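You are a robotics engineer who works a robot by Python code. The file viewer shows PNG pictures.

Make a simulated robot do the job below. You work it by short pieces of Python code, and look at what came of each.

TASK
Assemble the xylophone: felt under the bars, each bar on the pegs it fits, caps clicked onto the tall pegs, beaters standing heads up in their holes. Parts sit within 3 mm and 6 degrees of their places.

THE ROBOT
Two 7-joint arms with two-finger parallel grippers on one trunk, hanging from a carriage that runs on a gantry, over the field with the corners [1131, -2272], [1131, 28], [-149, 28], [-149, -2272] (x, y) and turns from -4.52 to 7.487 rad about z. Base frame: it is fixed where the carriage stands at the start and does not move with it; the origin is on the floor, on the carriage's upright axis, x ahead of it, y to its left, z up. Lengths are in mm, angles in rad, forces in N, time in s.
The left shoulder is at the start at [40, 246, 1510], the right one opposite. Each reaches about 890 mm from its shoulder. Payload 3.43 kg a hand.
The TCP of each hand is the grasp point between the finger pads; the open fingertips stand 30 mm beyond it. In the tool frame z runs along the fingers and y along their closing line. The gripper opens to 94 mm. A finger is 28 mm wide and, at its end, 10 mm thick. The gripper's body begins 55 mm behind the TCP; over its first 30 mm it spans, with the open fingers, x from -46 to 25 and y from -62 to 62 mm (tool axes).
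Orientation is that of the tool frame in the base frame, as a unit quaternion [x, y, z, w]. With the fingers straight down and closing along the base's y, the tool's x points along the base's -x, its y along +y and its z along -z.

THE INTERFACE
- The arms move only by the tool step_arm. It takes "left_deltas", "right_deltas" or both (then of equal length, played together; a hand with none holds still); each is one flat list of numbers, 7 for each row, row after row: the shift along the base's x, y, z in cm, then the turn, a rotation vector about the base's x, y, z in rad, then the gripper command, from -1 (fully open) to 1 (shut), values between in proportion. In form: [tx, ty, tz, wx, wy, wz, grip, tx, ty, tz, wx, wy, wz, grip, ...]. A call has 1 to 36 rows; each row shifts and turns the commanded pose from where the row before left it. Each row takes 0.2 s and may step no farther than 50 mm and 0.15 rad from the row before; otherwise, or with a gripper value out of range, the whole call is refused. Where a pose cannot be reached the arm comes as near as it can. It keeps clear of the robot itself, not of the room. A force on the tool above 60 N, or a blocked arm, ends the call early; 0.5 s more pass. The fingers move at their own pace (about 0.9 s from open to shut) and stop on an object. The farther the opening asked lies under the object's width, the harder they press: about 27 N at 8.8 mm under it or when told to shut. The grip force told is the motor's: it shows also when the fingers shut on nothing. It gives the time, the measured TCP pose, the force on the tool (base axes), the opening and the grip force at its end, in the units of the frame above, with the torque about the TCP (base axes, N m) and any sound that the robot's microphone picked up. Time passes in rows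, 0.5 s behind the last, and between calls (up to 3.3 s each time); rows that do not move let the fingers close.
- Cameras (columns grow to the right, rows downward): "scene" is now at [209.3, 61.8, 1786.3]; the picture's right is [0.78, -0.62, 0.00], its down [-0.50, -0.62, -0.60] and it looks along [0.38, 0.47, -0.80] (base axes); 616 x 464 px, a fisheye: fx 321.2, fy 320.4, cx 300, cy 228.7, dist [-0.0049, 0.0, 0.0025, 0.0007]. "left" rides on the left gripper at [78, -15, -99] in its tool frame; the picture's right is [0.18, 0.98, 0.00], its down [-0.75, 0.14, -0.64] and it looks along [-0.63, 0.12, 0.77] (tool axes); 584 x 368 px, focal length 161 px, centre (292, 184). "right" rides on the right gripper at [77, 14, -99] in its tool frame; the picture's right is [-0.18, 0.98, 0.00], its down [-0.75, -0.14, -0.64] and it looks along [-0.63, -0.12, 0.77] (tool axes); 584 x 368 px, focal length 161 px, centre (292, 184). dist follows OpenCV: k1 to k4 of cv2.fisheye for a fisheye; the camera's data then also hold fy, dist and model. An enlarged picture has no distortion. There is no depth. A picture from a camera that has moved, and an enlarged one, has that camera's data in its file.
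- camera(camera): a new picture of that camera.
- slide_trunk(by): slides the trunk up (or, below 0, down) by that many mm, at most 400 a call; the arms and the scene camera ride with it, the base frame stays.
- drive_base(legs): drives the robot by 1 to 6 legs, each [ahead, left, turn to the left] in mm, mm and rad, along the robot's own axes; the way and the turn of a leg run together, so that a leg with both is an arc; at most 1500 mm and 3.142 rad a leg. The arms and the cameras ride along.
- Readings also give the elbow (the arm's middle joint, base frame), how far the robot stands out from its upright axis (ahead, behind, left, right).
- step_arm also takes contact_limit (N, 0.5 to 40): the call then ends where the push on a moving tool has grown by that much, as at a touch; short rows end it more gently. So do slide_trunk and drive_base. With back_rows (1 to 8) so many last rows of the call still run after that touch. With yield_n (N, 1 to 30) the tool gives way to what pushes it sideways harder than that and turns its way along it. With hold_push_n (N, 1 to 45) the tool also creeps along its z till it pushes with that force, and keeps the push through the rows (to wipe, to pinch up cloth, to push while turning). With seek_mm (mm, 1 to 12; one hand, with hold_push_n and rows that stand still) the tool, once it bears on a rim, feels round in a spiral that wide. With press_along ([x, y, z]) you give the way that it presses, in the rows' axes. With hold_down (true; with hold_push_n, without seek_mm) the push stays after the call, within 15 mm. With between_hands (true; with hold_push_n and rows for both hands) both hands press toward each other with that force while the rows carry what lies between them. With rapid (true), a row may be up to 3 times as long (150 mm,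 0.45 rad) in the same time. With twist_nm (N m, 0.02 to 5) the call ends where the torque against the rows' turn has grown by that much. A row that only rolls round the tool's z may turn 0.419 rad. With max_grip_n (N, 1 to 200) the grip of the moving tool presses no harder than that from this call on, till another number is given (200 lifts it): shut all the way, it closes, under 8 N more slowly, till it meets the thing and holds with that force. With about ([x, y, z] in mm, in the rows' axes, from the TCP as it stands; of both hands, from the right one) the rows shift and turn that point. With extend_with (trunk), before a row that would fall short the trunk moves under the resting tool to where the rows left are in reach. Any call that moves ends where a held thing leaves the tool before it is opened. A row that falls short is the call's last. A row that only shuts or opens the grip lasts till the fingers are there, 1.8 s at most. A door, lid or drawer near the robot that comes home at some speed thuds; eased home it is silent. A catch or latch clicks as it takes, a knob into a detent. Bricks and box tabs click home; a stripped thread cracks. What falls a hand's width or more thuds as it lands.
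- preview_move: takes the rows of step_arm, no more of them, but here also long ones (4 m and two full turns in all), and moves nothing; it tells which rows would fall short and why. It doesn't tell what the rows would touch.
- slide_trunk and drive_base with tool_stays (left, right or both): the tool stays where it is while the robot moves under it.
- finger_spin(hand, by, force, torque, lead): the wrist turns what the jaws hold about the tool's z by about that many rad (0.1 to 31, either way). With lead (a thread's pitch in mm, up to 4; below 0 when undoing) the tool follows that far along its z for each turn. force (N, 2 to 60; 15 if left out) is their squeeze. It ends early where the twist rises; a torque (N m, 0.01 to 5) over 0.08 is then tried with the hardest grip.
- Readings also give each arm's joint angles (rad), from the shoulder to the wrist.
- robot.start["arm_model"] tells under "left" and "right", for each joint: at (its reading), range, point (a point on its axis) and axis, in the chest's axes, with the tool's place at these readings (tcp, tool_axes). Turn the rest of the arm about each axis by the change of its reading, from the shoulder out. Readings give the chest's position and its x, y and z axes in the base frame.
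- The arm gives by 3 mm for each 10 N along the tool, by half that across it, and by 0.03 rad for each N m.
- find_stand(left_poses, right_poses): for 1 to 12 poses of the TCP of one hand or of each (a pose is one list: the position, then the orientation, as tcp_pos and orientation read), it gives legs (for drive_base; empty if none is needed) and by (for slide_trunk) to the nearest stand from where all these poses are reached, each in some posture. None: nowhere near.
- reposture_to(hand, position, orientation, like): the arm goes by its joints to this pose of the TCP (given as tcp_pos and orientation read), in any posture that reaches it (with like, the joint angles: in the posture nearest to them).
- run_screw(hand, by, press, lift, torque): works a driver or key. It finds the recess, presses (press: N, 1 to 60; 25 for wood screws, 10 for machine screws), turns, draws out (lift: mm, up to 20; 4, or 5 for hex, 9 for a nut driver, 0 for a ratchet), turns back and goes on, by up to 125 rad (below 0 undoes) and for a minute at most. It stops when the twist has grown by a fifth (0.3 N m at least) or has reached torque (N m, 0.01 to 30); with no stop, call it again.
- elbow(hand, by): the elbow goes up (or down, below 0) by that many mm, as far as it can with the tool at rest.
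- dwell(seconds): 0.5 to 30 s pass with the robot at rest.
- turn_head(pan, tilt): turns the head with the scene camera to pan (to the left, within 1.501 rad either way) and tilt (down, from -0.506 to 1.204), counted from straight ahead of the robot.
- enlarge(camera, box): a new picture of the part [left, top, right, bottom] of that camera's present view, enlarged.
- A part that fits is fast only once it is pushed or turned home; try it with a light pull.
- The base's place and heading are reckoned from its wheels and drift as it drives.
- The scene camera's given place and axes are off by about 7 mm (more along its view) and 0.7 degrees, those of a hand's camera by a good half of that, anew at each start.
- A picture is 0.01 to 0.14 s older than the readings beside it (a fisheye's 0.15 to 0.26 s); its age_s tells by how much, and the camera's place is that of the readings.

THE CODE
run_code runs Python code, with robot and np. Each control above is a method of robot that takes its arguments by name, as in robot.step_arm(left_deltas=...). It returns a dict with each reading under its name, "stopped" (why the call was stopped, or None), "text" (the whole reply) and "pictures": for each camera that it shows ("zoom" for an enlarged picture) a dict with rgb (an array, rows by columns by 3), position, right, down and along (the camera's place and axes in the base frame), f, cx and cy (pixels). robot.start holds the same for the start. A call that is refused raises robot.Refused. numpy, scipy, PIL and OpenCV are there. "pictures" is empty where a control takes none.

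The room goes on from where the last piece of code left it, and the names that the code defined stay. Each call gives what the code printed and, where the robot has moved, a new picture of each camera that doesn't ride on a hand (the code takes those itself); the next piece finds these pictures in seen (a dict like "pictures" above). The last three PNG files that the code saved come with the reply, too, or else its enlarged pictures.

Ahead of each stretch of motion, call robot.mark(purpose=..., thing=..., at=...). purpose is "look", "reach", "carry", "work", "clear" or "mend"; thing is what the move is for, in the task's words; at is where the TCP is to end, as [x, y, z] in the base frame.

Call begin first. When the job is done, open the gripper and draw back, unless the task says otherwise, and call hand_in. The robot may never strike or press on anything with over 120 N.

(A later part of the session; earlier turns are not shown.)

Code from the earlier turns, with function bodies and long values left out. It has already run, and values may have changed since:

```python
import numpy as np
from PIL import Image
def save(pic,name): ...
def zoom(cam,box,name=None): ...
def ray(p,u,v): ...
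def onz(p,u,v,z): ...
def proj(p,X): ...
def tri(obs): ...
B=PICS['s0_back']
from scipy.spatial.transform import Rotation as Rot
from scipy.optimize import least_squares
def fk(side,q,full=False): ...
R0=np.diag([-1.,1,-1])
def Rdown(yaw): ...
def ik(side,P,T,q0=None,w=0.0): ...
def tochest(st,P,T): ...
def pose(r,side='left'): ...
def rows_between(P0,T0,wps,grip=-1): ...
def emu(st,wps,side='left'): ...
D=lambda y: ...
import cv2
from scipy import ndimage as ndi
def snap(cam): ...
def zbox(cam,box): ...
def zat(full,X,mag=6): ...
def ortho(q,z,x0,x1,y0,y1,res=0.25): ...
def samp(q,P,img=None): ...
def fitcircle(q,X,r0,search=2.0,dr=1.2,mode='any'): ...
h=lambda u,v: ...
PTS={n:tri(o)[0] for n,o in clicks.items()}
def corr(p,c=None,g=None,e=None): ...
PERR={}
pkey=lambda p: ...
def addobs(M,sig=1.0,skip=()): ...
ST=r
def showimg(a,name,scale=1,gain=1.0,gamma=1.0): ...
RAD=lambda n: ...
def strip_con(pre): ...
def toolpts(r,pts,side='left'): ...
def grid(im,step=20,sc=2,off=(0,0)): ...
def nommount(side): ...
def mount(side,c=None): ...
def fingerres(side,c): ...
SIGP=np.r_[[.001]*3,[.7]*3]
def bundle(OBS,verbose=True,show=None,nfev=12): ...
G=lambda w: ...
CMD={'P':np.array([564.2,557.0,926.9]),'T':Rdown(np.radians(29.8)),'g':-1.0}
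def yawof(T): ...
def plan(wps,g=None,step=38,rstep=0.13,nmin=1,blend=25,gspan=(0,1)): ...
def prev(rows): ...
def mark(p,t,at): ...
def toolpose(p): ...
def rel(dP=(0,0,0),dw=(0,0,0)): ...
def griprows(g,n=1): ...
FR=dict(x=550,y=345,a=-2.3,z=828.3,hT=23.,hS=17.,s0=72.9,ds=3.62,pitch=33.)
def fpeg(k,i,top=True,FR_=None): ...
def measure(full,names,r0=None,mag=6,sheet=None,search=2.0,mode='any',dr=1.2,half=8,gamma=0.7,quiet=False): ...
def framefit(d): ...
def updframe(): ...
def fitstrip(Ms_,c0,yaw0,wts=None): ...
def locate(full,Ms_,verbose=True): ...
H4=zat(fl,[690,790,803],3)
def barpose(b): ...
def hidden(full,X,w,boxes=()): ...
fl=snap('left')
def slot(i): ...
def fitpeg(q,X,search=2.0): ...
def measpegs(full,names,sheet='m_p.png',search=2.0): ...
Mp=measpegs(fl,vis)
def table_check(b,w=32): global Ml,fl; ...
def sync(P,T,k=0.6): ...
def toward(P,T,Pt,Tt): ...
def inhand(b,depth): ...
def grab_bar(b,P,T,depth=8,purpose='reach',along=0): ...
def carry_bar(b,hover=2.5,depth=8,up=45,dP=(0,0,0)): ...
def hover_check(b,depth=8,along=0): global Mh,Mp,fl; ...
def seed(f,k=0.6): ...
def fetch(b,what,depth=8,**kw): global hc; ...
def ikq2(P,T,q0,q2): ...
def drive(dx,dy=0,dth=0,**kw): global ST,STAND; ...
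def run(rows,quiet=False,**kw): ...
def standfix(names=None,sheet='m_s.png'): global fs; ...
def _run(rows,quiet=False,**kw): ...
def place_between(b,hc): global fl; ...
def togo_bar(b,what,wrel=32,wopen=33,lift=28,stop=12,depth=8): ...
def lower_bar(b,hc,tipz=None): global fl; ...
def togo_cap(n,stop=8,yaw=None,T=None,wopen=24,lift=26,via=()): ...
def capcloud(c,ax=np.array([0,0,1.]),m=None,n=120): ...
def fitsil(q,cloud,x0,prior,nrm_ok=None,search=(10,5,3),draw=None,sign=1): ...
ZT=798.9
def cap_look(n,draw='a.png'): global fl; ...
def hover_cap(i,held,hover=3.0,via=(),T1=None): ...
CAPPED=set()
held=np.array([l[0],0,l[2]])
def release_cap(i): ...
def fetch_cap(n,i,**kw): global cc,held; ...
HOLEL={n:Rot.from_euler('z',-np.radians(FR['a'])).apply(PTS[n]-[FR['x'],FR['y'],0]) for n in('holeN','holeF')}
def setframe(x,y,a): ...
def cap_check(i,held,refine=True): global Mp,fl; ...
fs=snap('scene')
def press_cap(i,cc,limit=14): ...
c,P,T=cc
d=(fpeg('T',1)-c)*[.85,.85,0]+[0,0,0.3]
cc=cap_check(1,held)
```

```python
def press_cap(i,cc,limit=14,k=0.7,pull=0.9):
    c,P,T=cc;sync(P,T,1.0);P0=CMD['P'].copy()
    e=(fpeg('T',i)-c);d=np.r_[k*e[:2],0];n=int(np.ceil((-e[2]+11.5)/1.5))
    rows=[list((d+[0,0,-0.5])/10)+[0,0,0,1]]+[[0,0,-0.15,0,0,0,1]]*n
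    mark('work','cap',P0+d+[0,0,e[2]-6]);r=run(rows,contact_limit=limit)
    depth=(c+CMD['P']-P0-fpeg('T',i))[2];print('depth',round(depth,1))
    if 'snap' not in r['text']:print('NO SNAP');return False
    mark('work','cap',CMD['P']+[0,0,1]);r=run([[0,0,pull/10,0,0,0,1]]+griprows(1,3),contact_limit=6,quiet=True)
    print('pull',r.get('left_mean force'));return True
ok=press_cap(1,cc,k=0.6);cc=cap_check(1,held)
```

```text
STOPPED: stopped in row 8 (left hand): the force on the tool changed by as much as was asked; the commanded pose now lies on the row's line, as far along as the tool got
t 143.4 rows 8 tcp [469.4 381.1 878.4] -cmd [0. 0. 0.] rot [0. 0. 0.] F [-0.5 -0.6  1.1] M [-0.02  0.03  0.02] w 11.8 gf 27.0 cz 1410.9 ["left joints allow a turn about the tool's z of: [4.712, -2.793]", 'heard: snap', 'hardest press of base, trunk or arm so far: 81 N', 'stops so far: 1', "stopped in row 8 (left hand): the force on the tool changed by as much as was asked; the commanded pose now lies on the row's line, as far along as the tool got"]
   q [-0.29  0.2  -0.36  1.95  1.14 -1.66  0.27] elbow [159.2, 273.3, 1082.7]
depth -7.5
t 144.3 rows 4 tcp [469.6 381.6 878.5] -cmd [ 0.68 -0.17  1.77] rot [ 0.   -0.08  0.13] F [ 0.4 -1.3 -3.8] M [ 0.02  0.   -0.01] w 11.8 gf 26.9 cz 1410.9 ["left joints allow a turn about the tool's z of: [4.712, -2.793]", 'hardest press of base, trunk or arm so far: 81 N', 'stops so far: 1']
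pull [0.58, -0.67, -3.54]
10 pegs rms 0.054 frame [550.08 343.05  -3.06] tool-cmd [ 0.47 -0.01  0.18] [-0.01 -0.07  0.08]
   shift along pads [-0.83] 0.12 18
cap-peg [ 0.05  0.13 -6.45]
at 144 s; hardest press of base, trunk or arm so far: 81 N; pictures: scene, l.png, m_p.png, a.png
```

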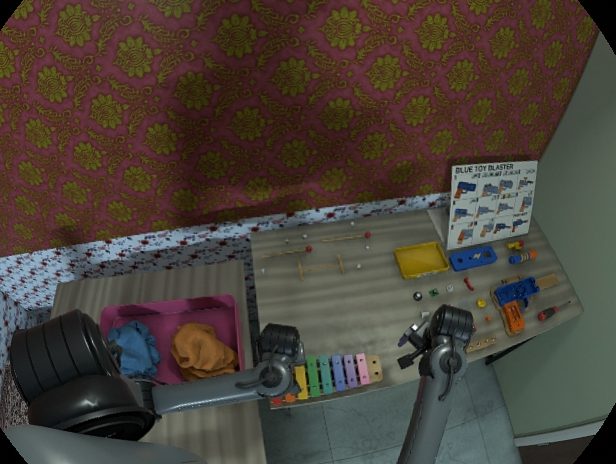

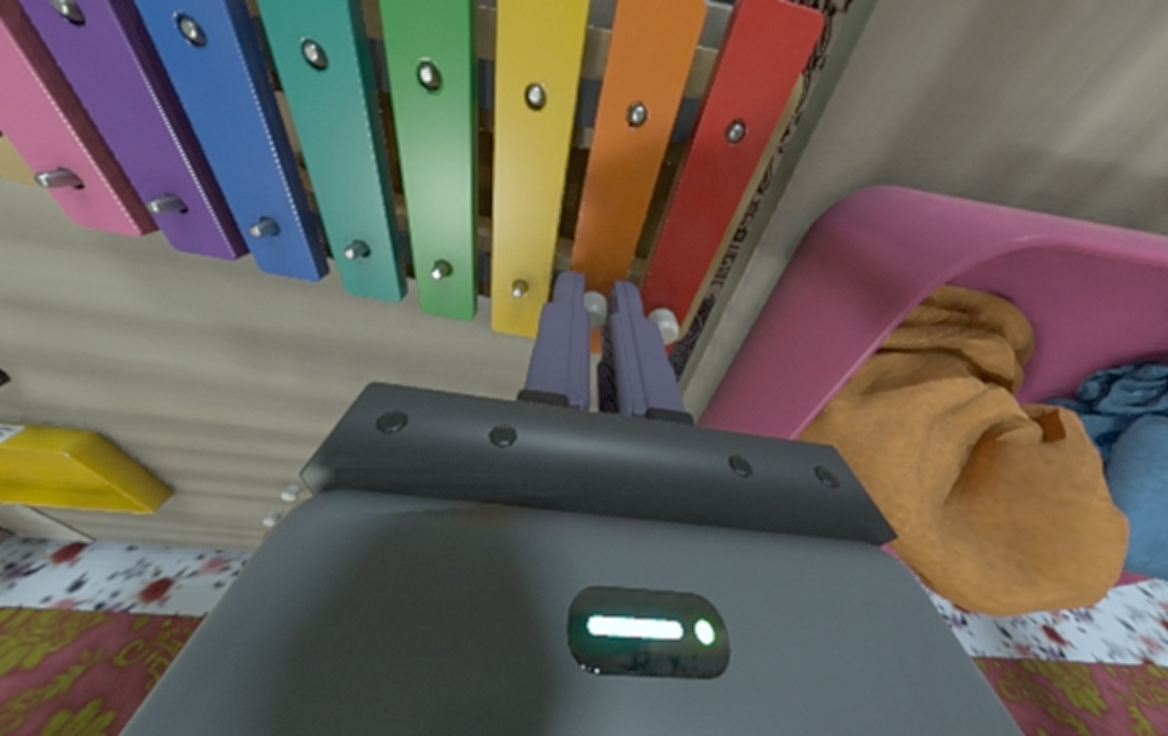

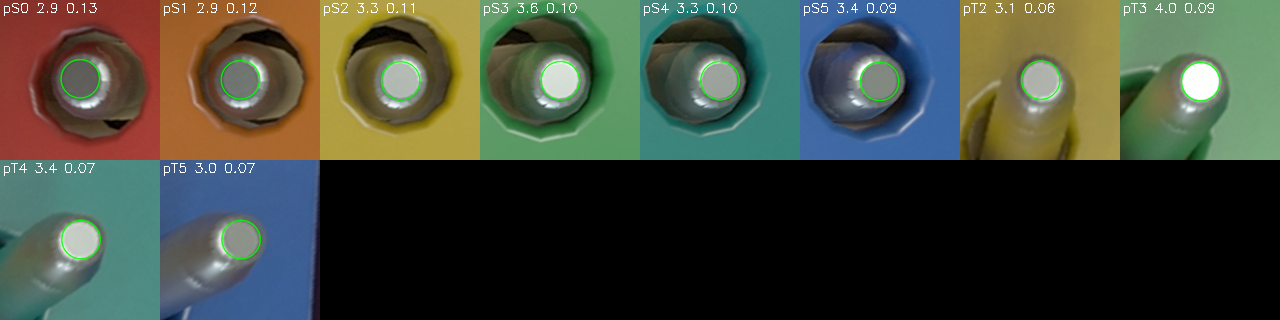

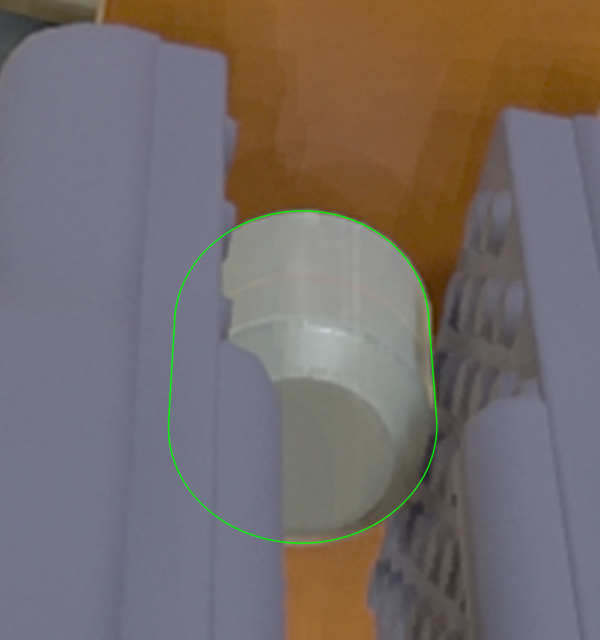

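```python
def centre_cap(i,cc,tol=0.45,tries=2):
    for t in range(tries):
        c,P,T=cc;e=fpeg('T',i)-c
        if np.linalg.norm(e[:2])<tol and t>0:break
        if t>0 and np.linalg.norm(e[:2])<0.9:break
        sync(P,T,0.8);d=np.r_[0.85*e[:2],min(0,e[2]+0.3)]
        mark('carry','cap',CMD['P']+d);r=run([list(d/10)+[0,0,0,1]],contact_limit=4,quiet=True)
        cc=cap_check(i,held)
        if r['stopped']:break
    return cc
YC=FR['a']+90
release_cap(1)
fetch_cap('capC',2)
if cc:cc=centre_cap(2,cc)
```

```text
t 145.1 rows 1 tcp [469.7 381.5 878.6] -cmd [ 0.78 -0.27  2.57] rot [ 0.   -0.08  0.13] F [-0.4  0.1 -1.1] M [-0.01  0.02 -0.03] w 21.9 gf 0.1 cz 1411.0 ["left joints allow a turn about the tool's z of: [4.712, -2.793]", 'hardest press of base, trunk or arm so far: 81 N', 'stops so far: 1']
t 148.1 rows 12 tcp [438.9 709.7 833.5] -cmd [0.29 1.6  2.3 ] rot [ 0.16 -0.    0.3 ] F [ 0.4 -1.   1. ] M [ 0.03 -0.01  0.02] w 21.9 gf 0.1 cz 1411.1 ["left joints allow a turn about the tool's z of: [5.236, -5.061]", 'hardest press of base, trunk or arm so far: 81 N', 'stops so far: 1']
   q [ 0.38  0.13  0.65  1.05  0.73 -1.37 -0.37] elbow [341.7, 386.5, 1109.6]
   tool-cmd [0.47 0.36 1.73] cap [0.08 0.71 0.56] 0.12 120 cap bottom in tool [-0.24  0.36 33.47]
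t 148.9 rows 1 tcp [437.7 707.8 834.3] -cmd [-0.91 -0.3   3.1 ] rot [ 0.16 -0.    0.3 ] F [ 0.4  0.5 -0.7] M [ 0.02 -0.02 -0.01] w 11.9 gf 27.7 cz 1411.1 ["left joints allow a turn about the tool's z of: [5.236, -5.061]", 'hardest press of base, trunk or arm so far: 81 N', 'stops so far: 1']
t 151.8 rows 12 tcp [501.8 378.3 888.8] -cmd [-0.59  0.06  2.22] rot [ 0.16 -0.    0.3 ] F [-0.2 -0.3 -0.6] M [-0.01  0.01  0.02] w 11.9 gf 26.9 cz 1410.8 ["left joints allow a turn about the tool's z of: [4.712, -2.793]", 'hardest press of base, trunk or arm so far: 81 N', 'stops so far: 1']
   q [-0.17  0.27 -0.49  1.92  1.16 -1.73  0.38] elbow [184.8, 309.2, 1078.9]
11 pegs rms 0.061 frame [550.35 343.28  -3.08] tool-cmd [0.33 0.16 1.58] [0.19 0.03 0.4 ]
   shift along pads [-0.59] 0.22 18
cap-peg [0.04 0.6  4.08]
t 152.5 rows 1 tcp [501.7 377.8 885.3] -cmd [-0.91 -0.05  1.24] rot [ 0.01 -0.03 -0.02] F [-0.2 -0.9  0. ] M [ 0.01 -0.02 -0.03] w 11.9 gf 26.9 cz 1410.8 ["left joints allow a turn about the tool's z of: [4.712, -2.793]", 'hardest press of base, trunk or arm so far: 81 N', 'stops so far: 1']
11 pegs rms 0.054 frame [550.56 343.26  -3.03] tool-cmd [ 0.1   0.23 -0.33] [0.03 0.01 0.15]
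   shift along pads [-0.58] 0.35 18
cap-peg [-0.13  0.34 -0.35]
at 153 s; hardest press of base, trunk or arm so far: 81 N; pictures: scene, l.png, m_p.png, a.png
```

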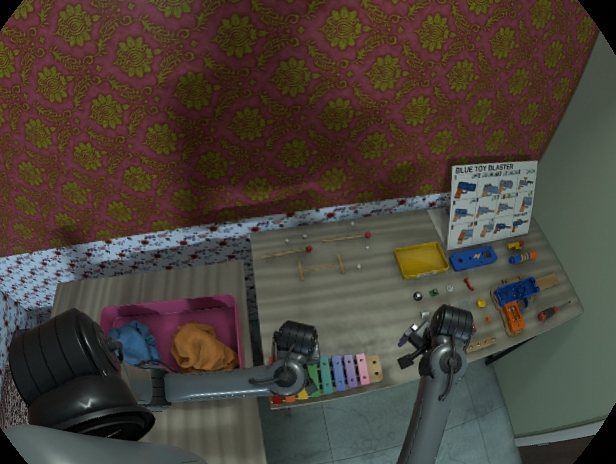

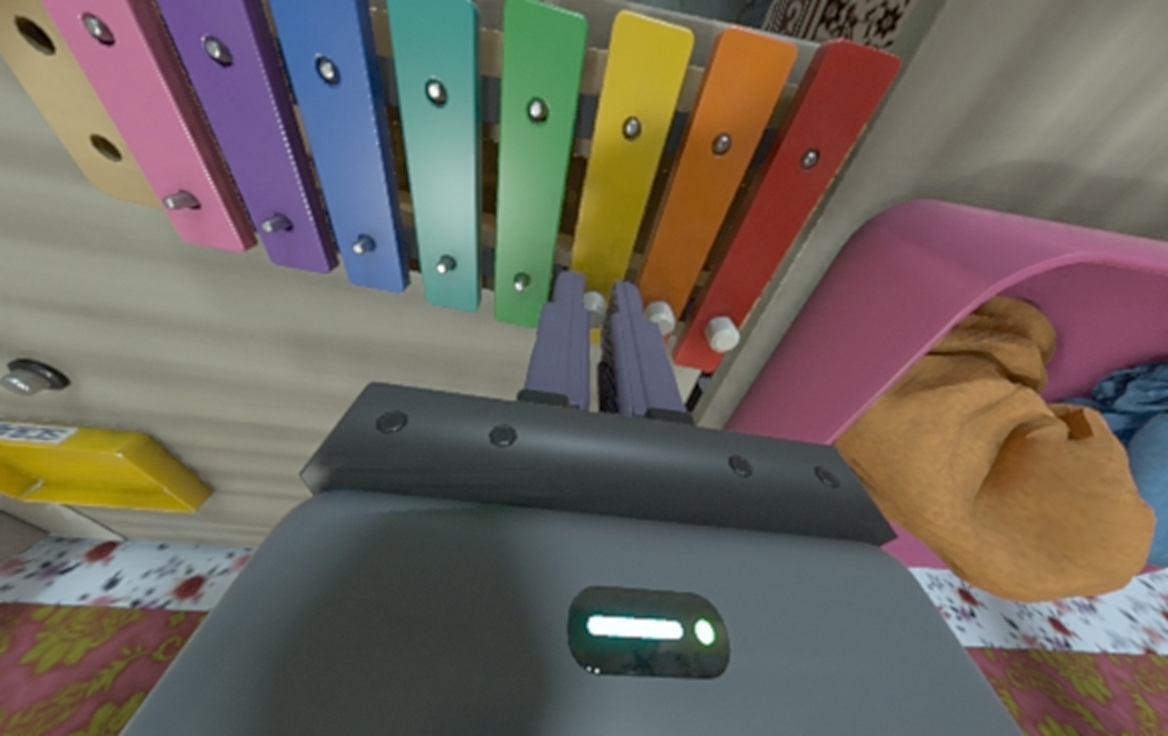

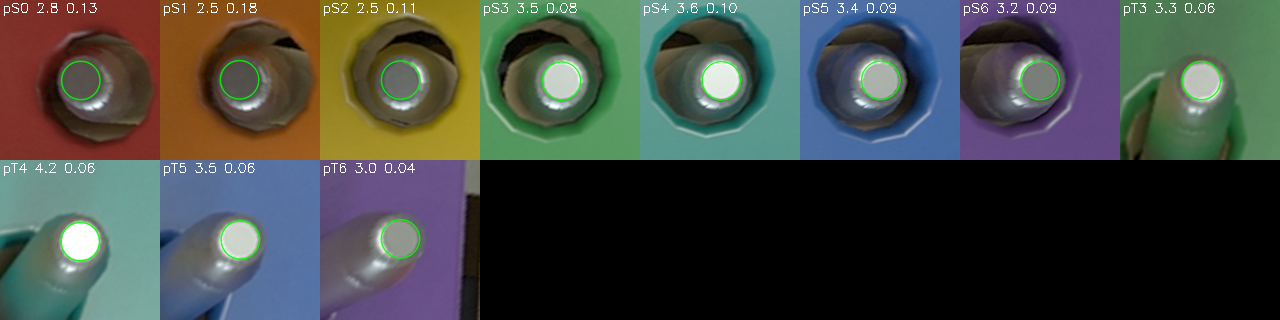

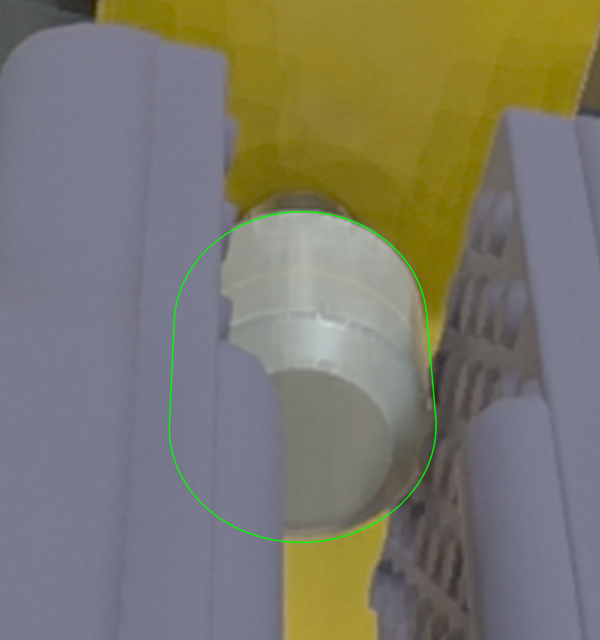

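```python
ok=press_cap(2,cc,k=0.6,pull=0.8);cc=cap_check(2,held)
```

```text
STOPPED: stopped in row 9 (left hand): the force on the tool changed by as much as was asked; the commanded pose now lies on the row's line, as far along as the tool got
t 154.8 rows 9 tcp [501.9 377.7 879.1] -cmd [0. 0. 0.] rot [0. 0. 0.] F [0.1 0.8 0.7] M [0.02 0.02 0.03] w 11.9 gf 26.8 cz 1410.7 ["left joints allow a turn about the tool's z of: [4.887, -2.793]", 'heard: snap', 'hardest press of base, trunk or arm so far: 81 N', 'stops so far: 1', "stopped in row 9 (left hand): the force on the tool changed by as much as was asked; the commanded pose now lies on the row's line, as far along as the tool got"]
   q [-0.19  0.23 -0.46  1.89  1.16 -1.69  0.34] elbow [189.0, 296.4, 1079.2]
depth -8.3
t 155.7 rows 4 tcp [501.8 377.6 879.3] -cmd [-0.99 -0.28  2.77] rot [-0.02 -0.04 -0.17] F [ 0.6  0.6 -3.2] M [-0.01  0.    0.01] w 11.9 gf 27.4 cz 1410.8 ["left joints allow a turn about the tool's z of: [4.887, -2.793]", 'hardest press of base, trunk or arm so far: 81 N', 'stops so far: 1']
pull [0.69, 0.51, -2.69]
11 pegs rms 0.066 frame [550.61 343.56  -3.06] tool-cmd [ 0.11 -0.24  2.05] [ 0.   -0.03 -0.03]
   shift along pads [-0.6] 0.23 18
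cap-peg [ 0.01 -0.4  -5.5 ]
at 156 s; hardest press of base, trunk or arm so far: 81 N; pictures: scene, l.png, m_p.png, a.png
```

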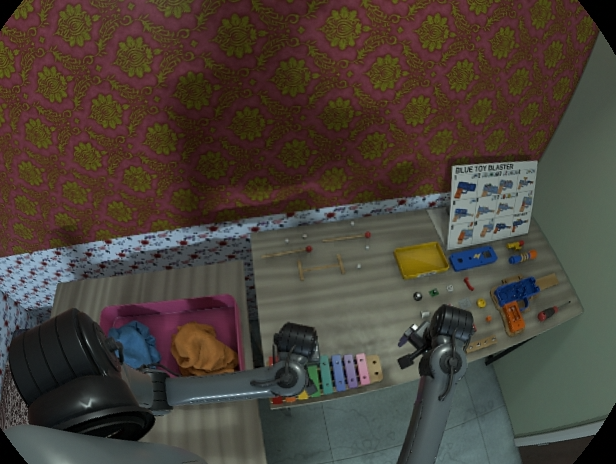

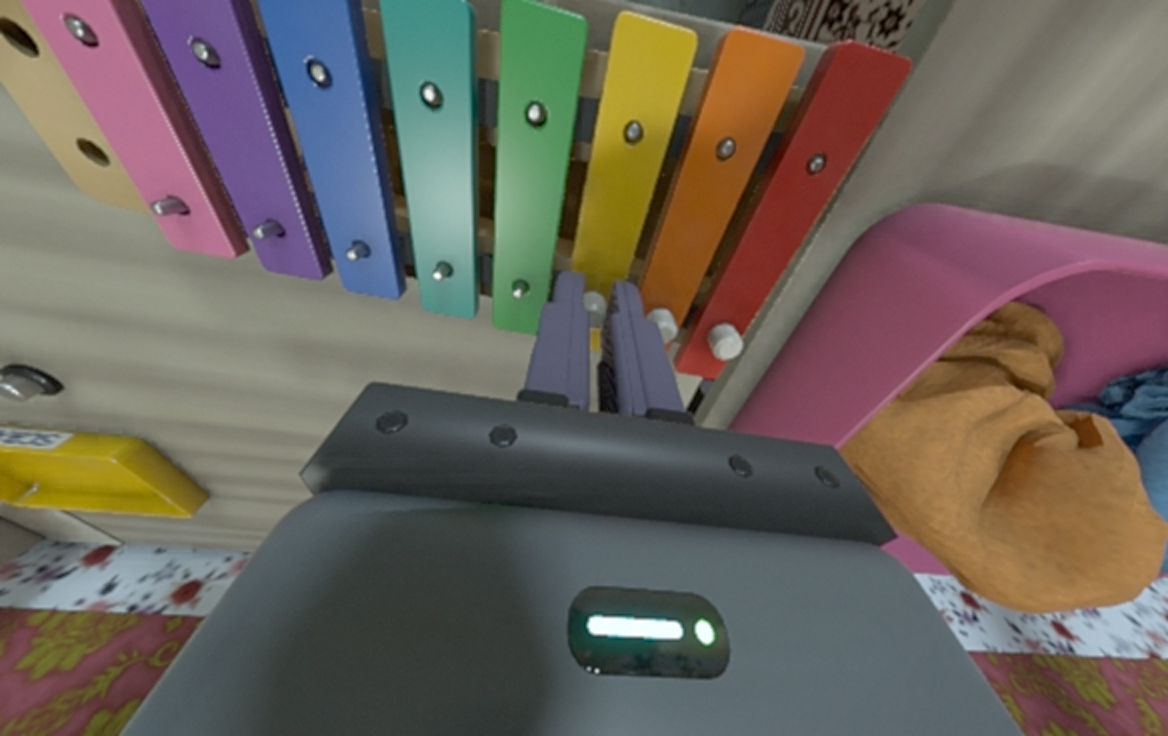

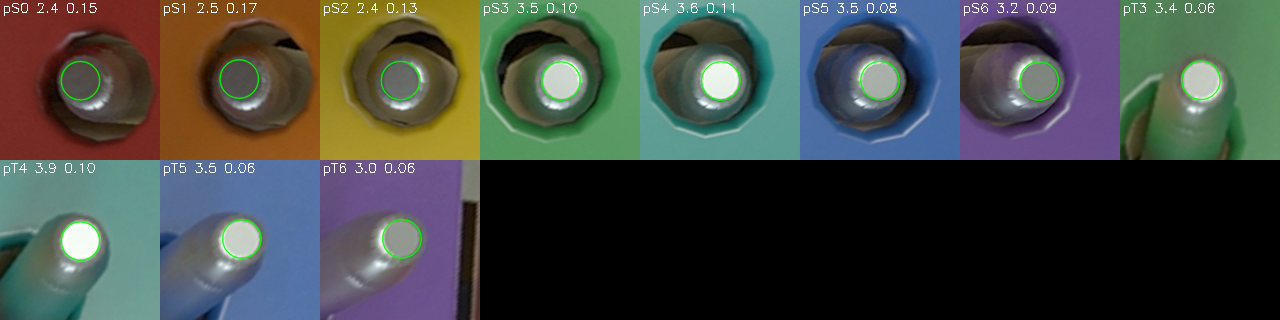

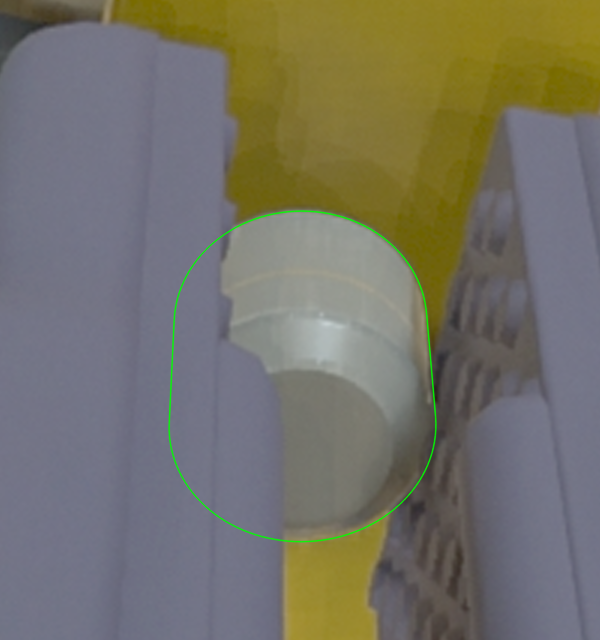

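```python
sync(cc[1],cc[2],1.0)
def emu2(st,wps):
    "preview the way points as if the robot stood at st=(x,y,heading,chest z)"
    b=np.array(ST['chest position']);hh=np.arctan2(ST['chest axes'][0][1],ST['chest axes'][0][0]);Rz=Rot.from_euler('z',hh).as_matrix();w=[]
    for p,T in wps:
        P,T=tochest(st,p,T);w.append((Rz@P+b,Rz@T))
    t=robot.preview_move(left_deltas=rows_between(CMD['P'],CMD['T'],w))['text']
    return 'ok' if 'every row' in t else t[26:125]
Y=D(87);h30=np.radians(29.8)
def capseq(pairs,m=20):
    s=[]
    for n,i in pairs:
        c=PTS[n];p=fpeg('T',i)
        s+=[([c[0],c[1]-20,886],Y),([c[0],c[1]+5,828],Y),([p[0],p[1]+70,905],Y),([p[0]-m,p[1],903],Y),([p[0]-m,p[1],872],Y)]
    return s
for bx in(433,460,490):
    for cz in(1330,1360,1390):
        print(bx,cz,[emu2((bx,25,h30,cz),capseq([pr])) for pr in(('capD',3),('capE',4),('capH',5))])
for bx in(520,560):
    for cz in(1360,1390):
        print(bx,cz,[emu2((bx,25,h30,cz),capseq([pr])) for pr in(('capH',5),('capG',6),('capF',7))])
```

```text
433 1330 ['ok', 'ok', 'ok']
433 1360 ['ok', 'ok', 'ok']
433 1390 ['ok', ': row 2 (row 2: the arm is stretched; short by 20.0 mm and 0.0 rad; another posture of the arm reac', 'ok']
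460 1330 ['ok', 'ok', 'ok']
460 1360 ['ok', 'ok', 'ok']
460 1390 ['ok', ': row 2 (row 2: the arm is stretched; short by 8.0 mm and 0.0 rad; another posture of the arm reach', 'ok']
490 1330 ['ok', 'ok', 'ok']
490 1360 ['ok', 'ok', 'ok']
490 1390 ['ok', 'ok', 'ok']
520 1360 ['ok', 'ok', ': row 1, 2, 3 (row 1: the arm is stretched; short by 13.0 mm and 0.0 rad; another posture of the ar']
520 1390 ['ok', ': row 2 (row 2: the arm is stretched; short by 5.0 mm and 0.0 rad; another posture of the arm reach', ': row 1, 2, 3 (row 1: the arm is stretched; short by 29.0 mm and 0.0 rad; another posture of the ar']
560 1360 ['ok', 'ok', ': row 2 (row 2: the arm is stretched; short by 53.0 mm and 0.0 rad; another posture of the arm reac']
560 1390 ['ok', 'ok', ': row 1, 2, 3 (row 1: the arm is stretched; short by 8.0 mm and 0.0 rad; another posture of the arm']
at 156 s; hardest press of base, trunk or arm so far: 81 N; pictures: scene
```

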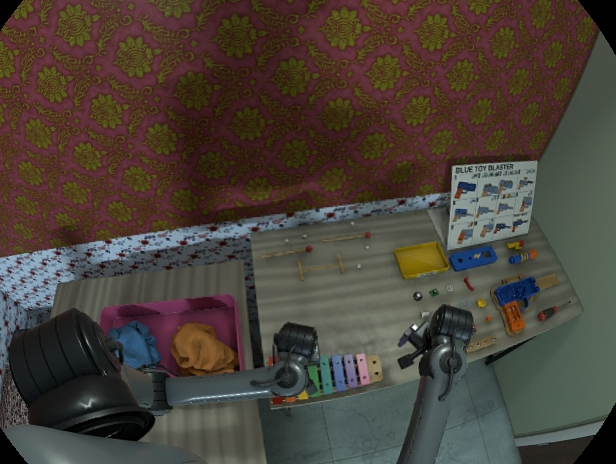

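```python
fs=snap('scene');zw=zat(fs,[680,880,850],4)
def wallortho(q,y,x0,x1,z0,z1,res=0.5):
    xs=np.arange(x0,x1,res);zs_=np.arange(z1,z0,-res);XX,ZZ=np.meshgrid(xs,zs_);P=np.c_[XX.ravel(),np.full(XX.size,y),ZZ.ravel()]
    uv=proj(q,P).astype(np.float32);uv[(P-q['position'])@q['along']<1]=-100
    return cv2.remap(q['rgb'],uv[:,0].reshape(XX.shape),uv[:,1].reshape(XX.shape),cv2.INTER_CUBIC)
qa=corr(zw);qb=corr(B);qc=corr(H4)
for other in(qb,qc):
    sc=[]
    for y in np.arange(860,920,2.):
        a=wallortho(qa,y,520,950,800,900).mean(2);b=wallortho(other,y,520,950,800,900).mean(2);m=(a>0)&(b>0)
        a=a-ndi.gaussian_filter(a,12);b=b-ndi.gaussian_filter(b,12);m=ndi.binary_erosion(m,iterations=15)
        sc.append((round(float(np.corrcoef(a[m],b[m])[0,1]),2) if m.sum()>500 else 0,float(y)))
    print(sorted(sc)[-3:])
yw=sorted(sc)[-1][1]
showimg(np.vstack([wallortho(q_,yw,520,1000,780,920) for q_ in(qa,qb,qc)]),'a.png')
showimg(zat(fs,toolpts(ST,[0,0,-120])[0],4)['rgb'],'s.png',1.5,gamma=0.7)
```

```text
[(0.6, 876.0), (0.62, 880.0), (0.65, 878.0)]
[(0.46, 874.0), (0.8, 876.0), (0.82, 878.0)]
at 156 s; hardest press of base, trunk or arm so far: 81 N; pictures: a.png, s.png
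```

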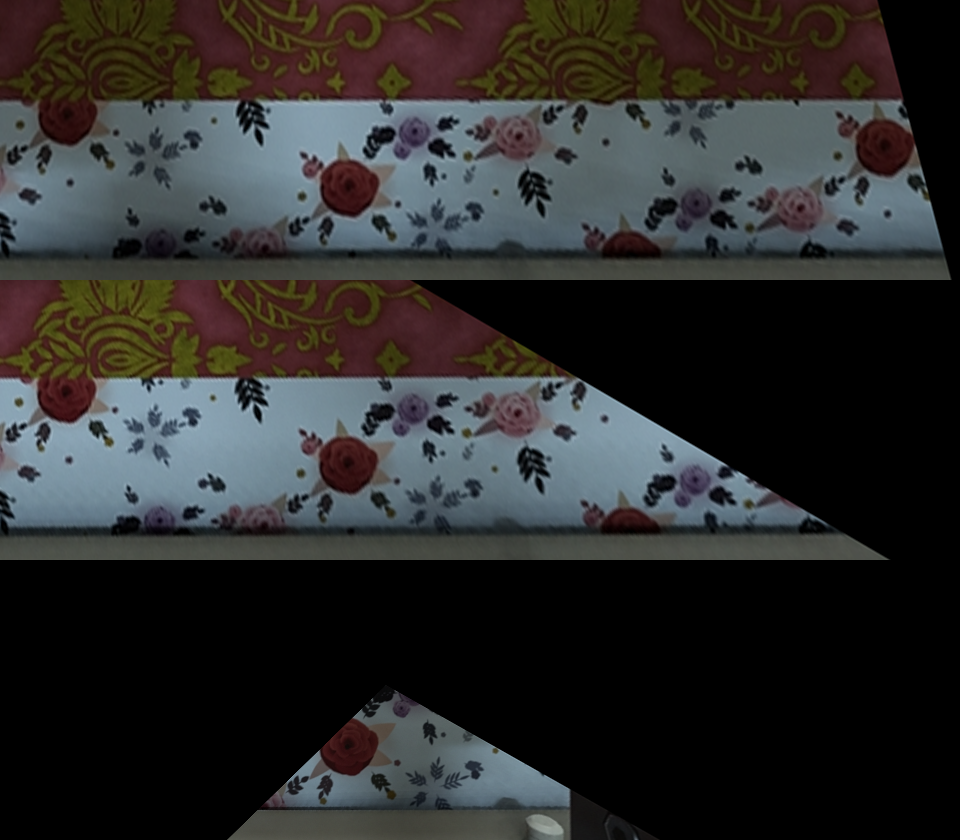

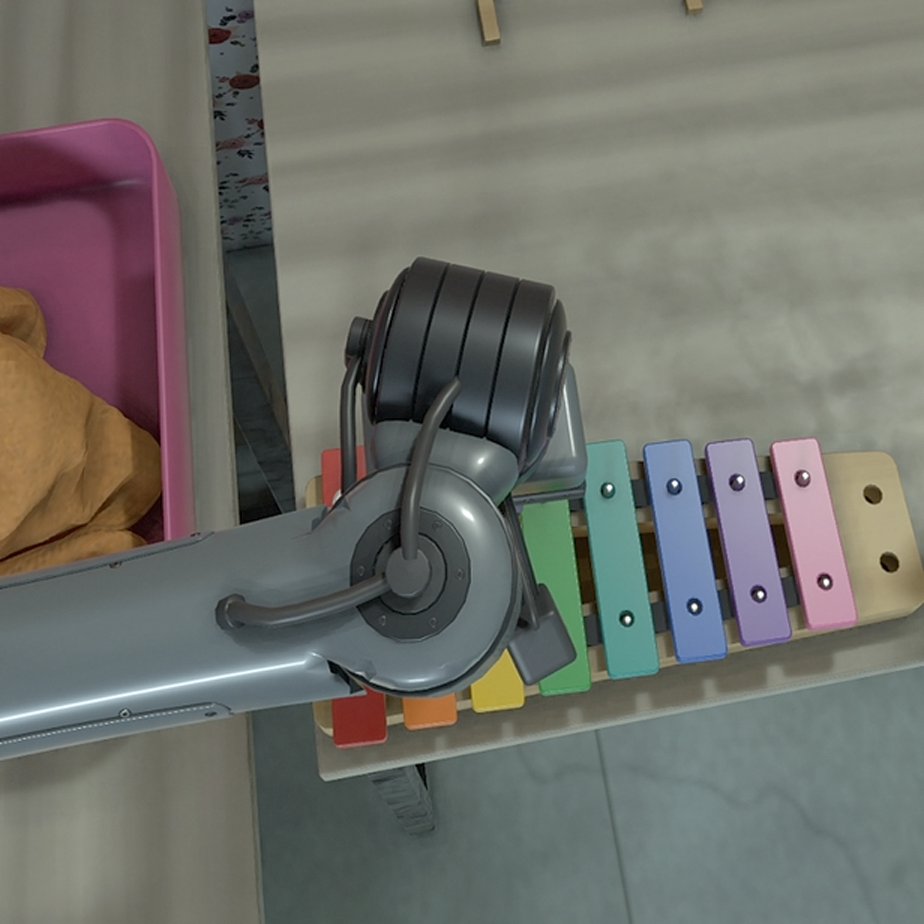

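```python
def DT(yaw,t):
    "fingers lean t degrees from straight down toward the yaw direction"
    return Rot.from_euler('z',np.radians(yaw)).as_matrix()@Rot.from_euler('y',-np.radians(t)).as_matrix()@R0
def capgrasp(n,t=0,o=0,yaw=None):
    T=DT(YC if yaw is None else yaw,t);c=PTS[n];clear=2.2 if t==0 else 1.2
    P=np.r_[c[:2],0]-T@[o,0,27];P[2]=ZT+clear-(T@[13.7,0,30.2])[2]
    return P,T
def capseq(items,m=20):
    s=[]
    for n,i,t,o in items:
        P,T=capgrasp(n,t,o);held=T.T@(np.r_[PTS[n][:2],ZT]-P);p=fpeg('T',i)-T@held
        s+=[(P+[0,-20,55],T),(P+[0,4,-3],T),(p+[0,70,20],T),(p+[-m,0,18],T),(p+[-m,0,-10],T)]
    return s
for a in(('capD',8,0),('capE',8,0),('capF',18,4)):
    P,T=capgrasp(*a);print(a,P,'body to wall',877-(P+T@[-46,0,-55])[1],'wrist to wall',877-(P+T@[0,0,-190])[1]-61,'tips over table at cap',(P+T@[a[2],0,30.2])[2]-ZT)
for bx in(440,470):
    for cz in(1350,1370):print(bx,cz,emu2((bx,25,h30,cz),capseq([('capD',3,8,0),('capE',4,8,0),('capH',5,0,0)])))
for bx in(560,590,620):
    for cz in(1350,1370):print(bx,cz,emu2((bx,25,h30,cz),capseq([('capG',6,0,0),('capF',7,18,4)])))
```

```text
('capD', 8, 0) [528.72 806.38 831.91] body to wall 32.77324963723538 wrist to wall 36.022353063555556 tips over table at cap 3.1066714831529225
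('capE', 8, 0) [591.5  813.97 831.91] body to wall 25.18476503721695 wrist to wall 28.433868463537124 tips over table at cap 3.1066714831529225
('capF', 18, 4) [765.33 838.11 833.06] body to wall 12.17606504462492 wrist to wall 36.52028853262482 tips over table at cap 4.197464845437025
440 1350 ok
440 1370 ok
470 1350 ok
470 1370 ok
560 1350 ok
560 1370 ok
590 1350 ok
590 1370 ok
620 1350 ok
620 1370 ok
at 156 s; hardest press of base, trunk or arm so far: 81 N; pictures: scene
```

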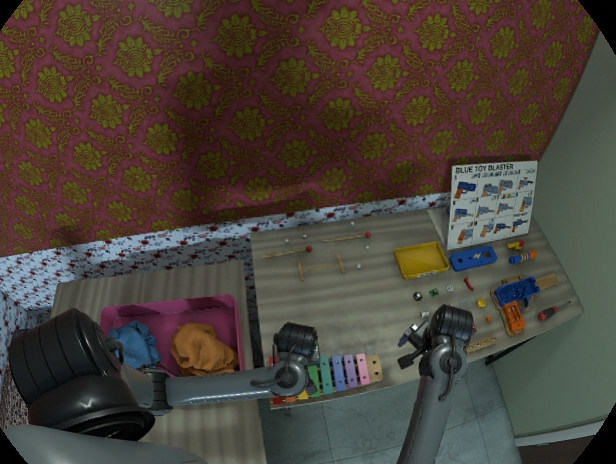

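```python
def togo_cap(n,t=0,o=0,wopen=22,lift=26,up=True):
    tgt,T=capgrasp(n,t,o);wps=[]
    top=np.r_[CMD['P'][:2],max(CMD['P'][2]+lift,903)] if up else CMD['P']
    if up:wps.append((top,None))
    u=(top-tgt)[:2];u=u/np.linalg.norm(u)
    rows=plan(wps+[(np.r_[tgt[:2]+u*22,tgt[2]+55],T),(tgt+[0,0,24],None),(tgt,None)],g=G(wopen),step=42,blend=16,gspan=(0.25,0.6))
    mark('reach','cap',tgt);return run(rows)
def fetch_cap(n,i,t=0,o=0,up=True):
    global held,cc
    cc=None
    r=togo_cap(n,t,o,up=up)
    if r['stopped']:return
    l,P,T,e=cap_look(n,draw='b.png');Pg,Tg=capgrasp(n,t,o);l0=Tg.T@(np.r_[PTS[n][:2],ZT]-Pg);dv=T@(l-l0);print('   off',dv)
    if e>0.4 or np.linalg.norm(dv[:2])>3.5 or abs(dv[2])>1.6:print('check first');return
    r=run(griprows(1),quiet=True);held=np.array([l[0],0,l[2]])
    if not 10<r['left_gripper_width']<14:return
    r=hover_cap(i,held,hover=2.5,T1=DT(YC,t))
    if not r['stopped']:cc=cap_check(i,held)
def trunk(by):
    global ST
    P0=pose(ST)[0];r=robot.slide_trunk(by=by);ST=r;CMD['P']=CMD['P']+[0,0,by]
    print('trunk',r['chest position'],pose(r)[0]-P0,r['right_tcp_pos'],r['stopped']);return r
release_cap(2)
mark('reach','cap',np.r_[PTS['capH'][:2],831])
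r=run(plan([(CMD['P']+[0,0,35],None),([520,470,945],None)],step=42,blend=16))
r=drive(115);r=trunk(-40)
fetch_cap('capH',3,up=False)
if cc:cc=centre_cap(3,cc)
```

```text
t 156.5 rows 1 tcp [502.2 378.1 879.4] -cmd [-0.71  0.46  1.52] rot [-0.02 -0.   -0.14] F [-0.2  0.  -0.3] M [0.03 0.01 0.01] w 21.6 gf 0.0 cz 1410.9 ["left joints allow a turn about the tool's z of: [4.887, -2.793]", 'hardest press of base, trunk or arm so far: 81 N', 'stops so far: 1']
t 158.1 rows 6 tcp [518.5 469.9 946.2] -cmd [-1.5 -0.1  1.2] rot [-0.1   0.08 -0.14] F [-0.8 -0.3  0. ] M [-0.03 -0.04  0.01] w 21.6 gf 0.2 cz 1410.8 ["left joints allow a turn about the tool's z of: [0.175, -2.793]", 'hardest press of base, trunk or arm so far: 81 N', 'stops so far: 1']
   q [-0.03  0.36 -0.33  1.91  1.08 -1.94  0.32] elbow [213.8, 364.7, 1087.6]
['time: 159.6', 'left_tcp_pos: [632.8, 470.2, 946.6]', 'left_orientation: [-0.69, 0.724, 0.001, 0.001]', 'left_wrist_force: [0.5, -0.5, -0.6]', 'left_wrist_torque: [0.02, 0.01, 0.01]', 'left_gripper_width: 21.6', 'left_grasp_force: 0.0', 'left_joint angles: [-0.033, 0.36, -0.33, 1.908, 1.077, -1.941, 0.319]', 'left_elbow: [322.4, 365.7, 1089.5]', 'right_tcp_pos: [899.0, 317.5, 964.1]', 'right_elbow: [713.2, 8.8, 1137.8]', 'robot x, y, heading: [452.6, 21.1, 0.522]', 'stands out: [586.0, 94.0, 429.0, 317.0]', 'chest position: [452.1, 25.0, 1410.0]', 'chest axes: [[0.8682, 0.4962, 0.0003], [-0.4962, 0.8682, -0.0003], [-0.0004, 0.0001, 1.0]]', 'hardest press of base, trunk or arm so far: 81 N', 'stops so far: 1']
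trunk [451.7, 26.0, 1369.7] [  0.4   0.5 -38.9] [897.9, 317.0, 923.9] None
t 163.1 rows 9 tcp [739.4 669.1 831.2] -cmd [-2.12 -1.05 -0.1 ] rot [-0.07  0.25 -0.18] F [-0.1 -0.1 -0.2] M [ 0.01 -0.01 -0.01] w 21.6 gf 0.0 cz 1369.7 ["left joints allow a turn about the tool's z of: [6.283, -4.712]", 'hardest press of base, trunk or arm so far: 81 N', 'stops so far: 1']
   q [ 0.63  0.07  0.32  0.78  0.66 -1.36  0.04] elbow [540.5, 399.3, 1116.2]
   tool-cmd [ 0.43 -0.51 -0.2 ] cap [1.99 0.61 0.13] 0.13 103 cap bottom in tool [-1.27 -1.58 32.06]
   off [1.65 1.18 0.33]
t 163.8 rows 1 tcp [739.5 669.2 831.3] -cmd [-2.02 -0.95 -0.  ] rot [-0.07  0.25 -0.18] F [0.1 0.4 1. ] M [ 0.    0.01 -0.02] w 12.1 gf 27.2 cz 1369.7 ["left joints allow a turn about the tool's z of: [6.283, -4.712]", 'hardest press of base, trunk or arm so far: 81 N', 'stops so far: 1']
t 166.8 rows 13 tcp [534.9 373.1 886.8] -cmd [-0.82 -1.05  1.63] rot [-0.08  0.08 -0.1 ] F [-0.8 -0.2 -0.1] M [-0.01 -0.05 -0.03] w 12.1 gf 27.3 cz 1369.4 ["left joints allow a turn about the tool's z of: [4.014, -2.618]", 'hardest press of base, trunk or arm so far: 81 N', 'stops so far: 1']
   q [-0.4   0.44 -0.46  2.2   1.19 -1.77  0.41] elbow [218.9, 326.5, 1072.3]
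12 pegs rms 0.085 frame [550.77 343.76  -3.19] tool-cmd [ 0.06 -0.78  0.13] [-0.16  0.15 -0.15]
   shift along pads [-0.07] 0.21 18
cap-peg [-0.24 -1.04  2.62]
t 167.4 rows 1 tcp [534.1 375.9 884. ] -cmd [-1.88  1.49  1.05] rot [ 0.05  0.13 -0.07] F [-0.1 -0.3 -1.1] M [-0.03  0.   -0.01] w 12.1 gf 26.8 cz 1369.3 ["left joints allow a turn about the tool's z of: [4.014, -2.618]", 'hardest press of base, trunk or arm so far: 81 N', 'stops so far: 1']
12 pegs rms 0.086 frame [550.87 343.53  -3.11] tool-cmd [-0.17  1.03  0.3 ] [0.02 0.07 0.01]
   shift along pads [-0.07] 0.15 18
cap-peg [-0.3   1.32  0.58]
t 168.1 rows 1 tcp [534.1 373.5 883.9] -cmd [-2.   -0.61  0.99] rot [ 0.03  0.07 -0.07] F [ 0.7 -0.2  0.3] M [ 0.01  0.02 -0.02] w 12.1 gf 27.2 cz 1369.3 ["left joints allow a turn about the tool's z of: [4.014, -2.618]", 'hardest press of base, trunk or arm so far: 81 N', 'stops so far: 1']
12 pegs rms 0.105 frame [550.92 343.79  -3.15] tool-cmd [ 0.61 -0.22 -0.4 ] [ 0.01  0.04 -0.06]
   shift along pads [-0.06] 0.19 18
cap-peg [ 0.51 -0.51 -0.16]
at 168 s; hardest press of base, trunk or arm so far: 81 N; pictures: scene, l.png, m_p.png, a.png
```

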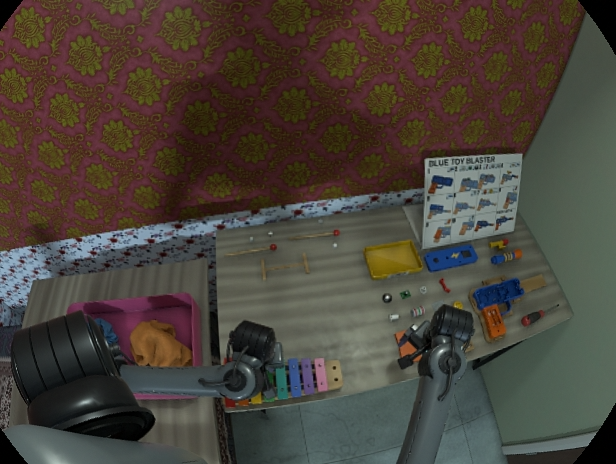

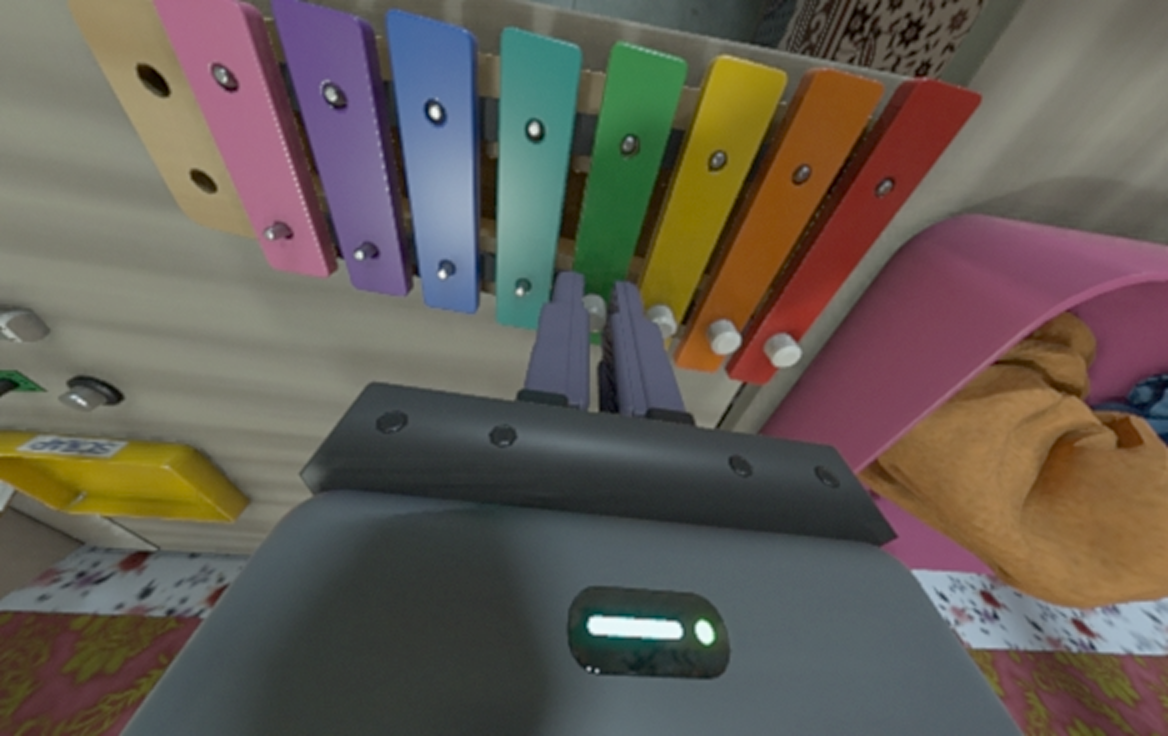

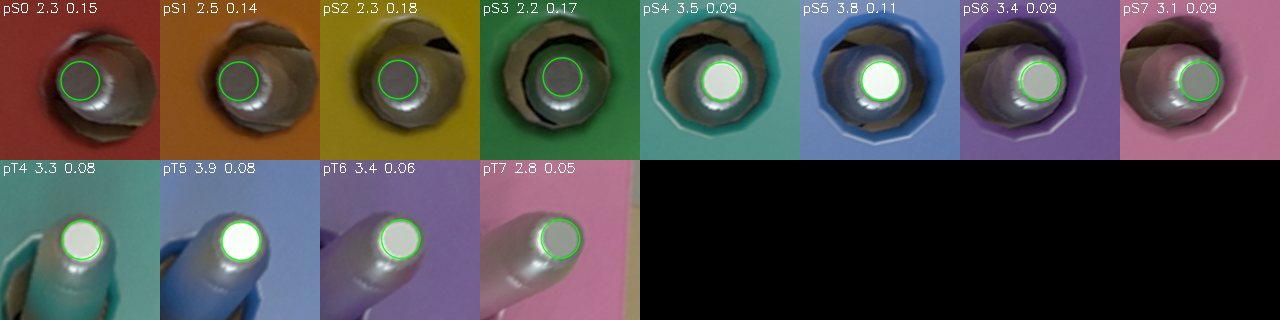

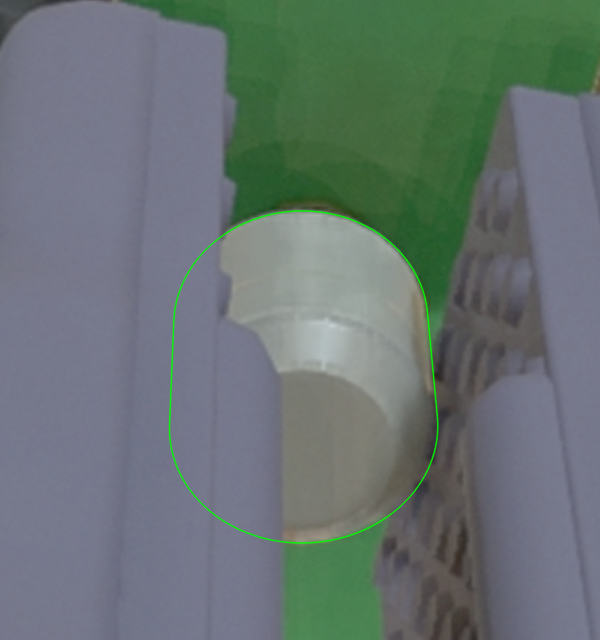

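```python
ok=press_cap(3,cc,k=0.55,pull=0.8);cc=cap_check(3,held)
```

```text
STOPPED: stopped in row 9 (left hand): the force on the tool changed by as much as was asked; the commanded pose now lies on the row's line, as far along as the tool got
t 170.3 rows 9 tcp [534.5 374.2 877.2] -cmd [0. 0. 0.] rot [0. 0. 0.] F [0.3 0.5 1.4] M [ 0.    0.02 -0.03] w 12.1 gf 27.7 cz 1369.3 ["left joints allow a turn about the tool's z of: [4.014, -2.618]", 'heard: snap', 'hardest press of base, trunk or arm so far: 81 N', 'stops so far: 1', "stopped in row 9 (left hand): the force on the tool changed by as much as was asked; the commanded pose now lies on the row's line, as far along as the tool got"]
   q [-0.42  0.38 -0.41  2.18  1.13 -1.74  0.4 ] elbow [217.1, 304.9, 1068.0]
depth -8.2
t 171.3 rows 4 tcp [534.  374.2 877.4] -cmd [-2.43  0.03  2.08] rot [ 0.01 -0.13 -0.01] F [ 0.1 -0.6 -2.5] M [ 0.06 -0.03  0.03] w 12.1 gf 27.1 cz 1369.4 ["left joints allow a turn about the tool's z of: [4.014, -2.618]", 'hardest press of base, trunk or arm so far: 81 N', 'stops so far: 1']
pull [1.22, 0.27, -2.78]
12 pegs rms 0.112 frame [550.93 343.94  -3.18] tool-cmd [-0.32  0.08  1.64] [ 0.04 -0.11 -0.07]
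   shift along pads [-0.11] 0.2 18
cap-peg [-0.05 -0.23 -5.72]
at 171 s; hardest press of base, trunk or arm so far: 81 N; pictures: scene, l.png, m_p.png, a.png
```

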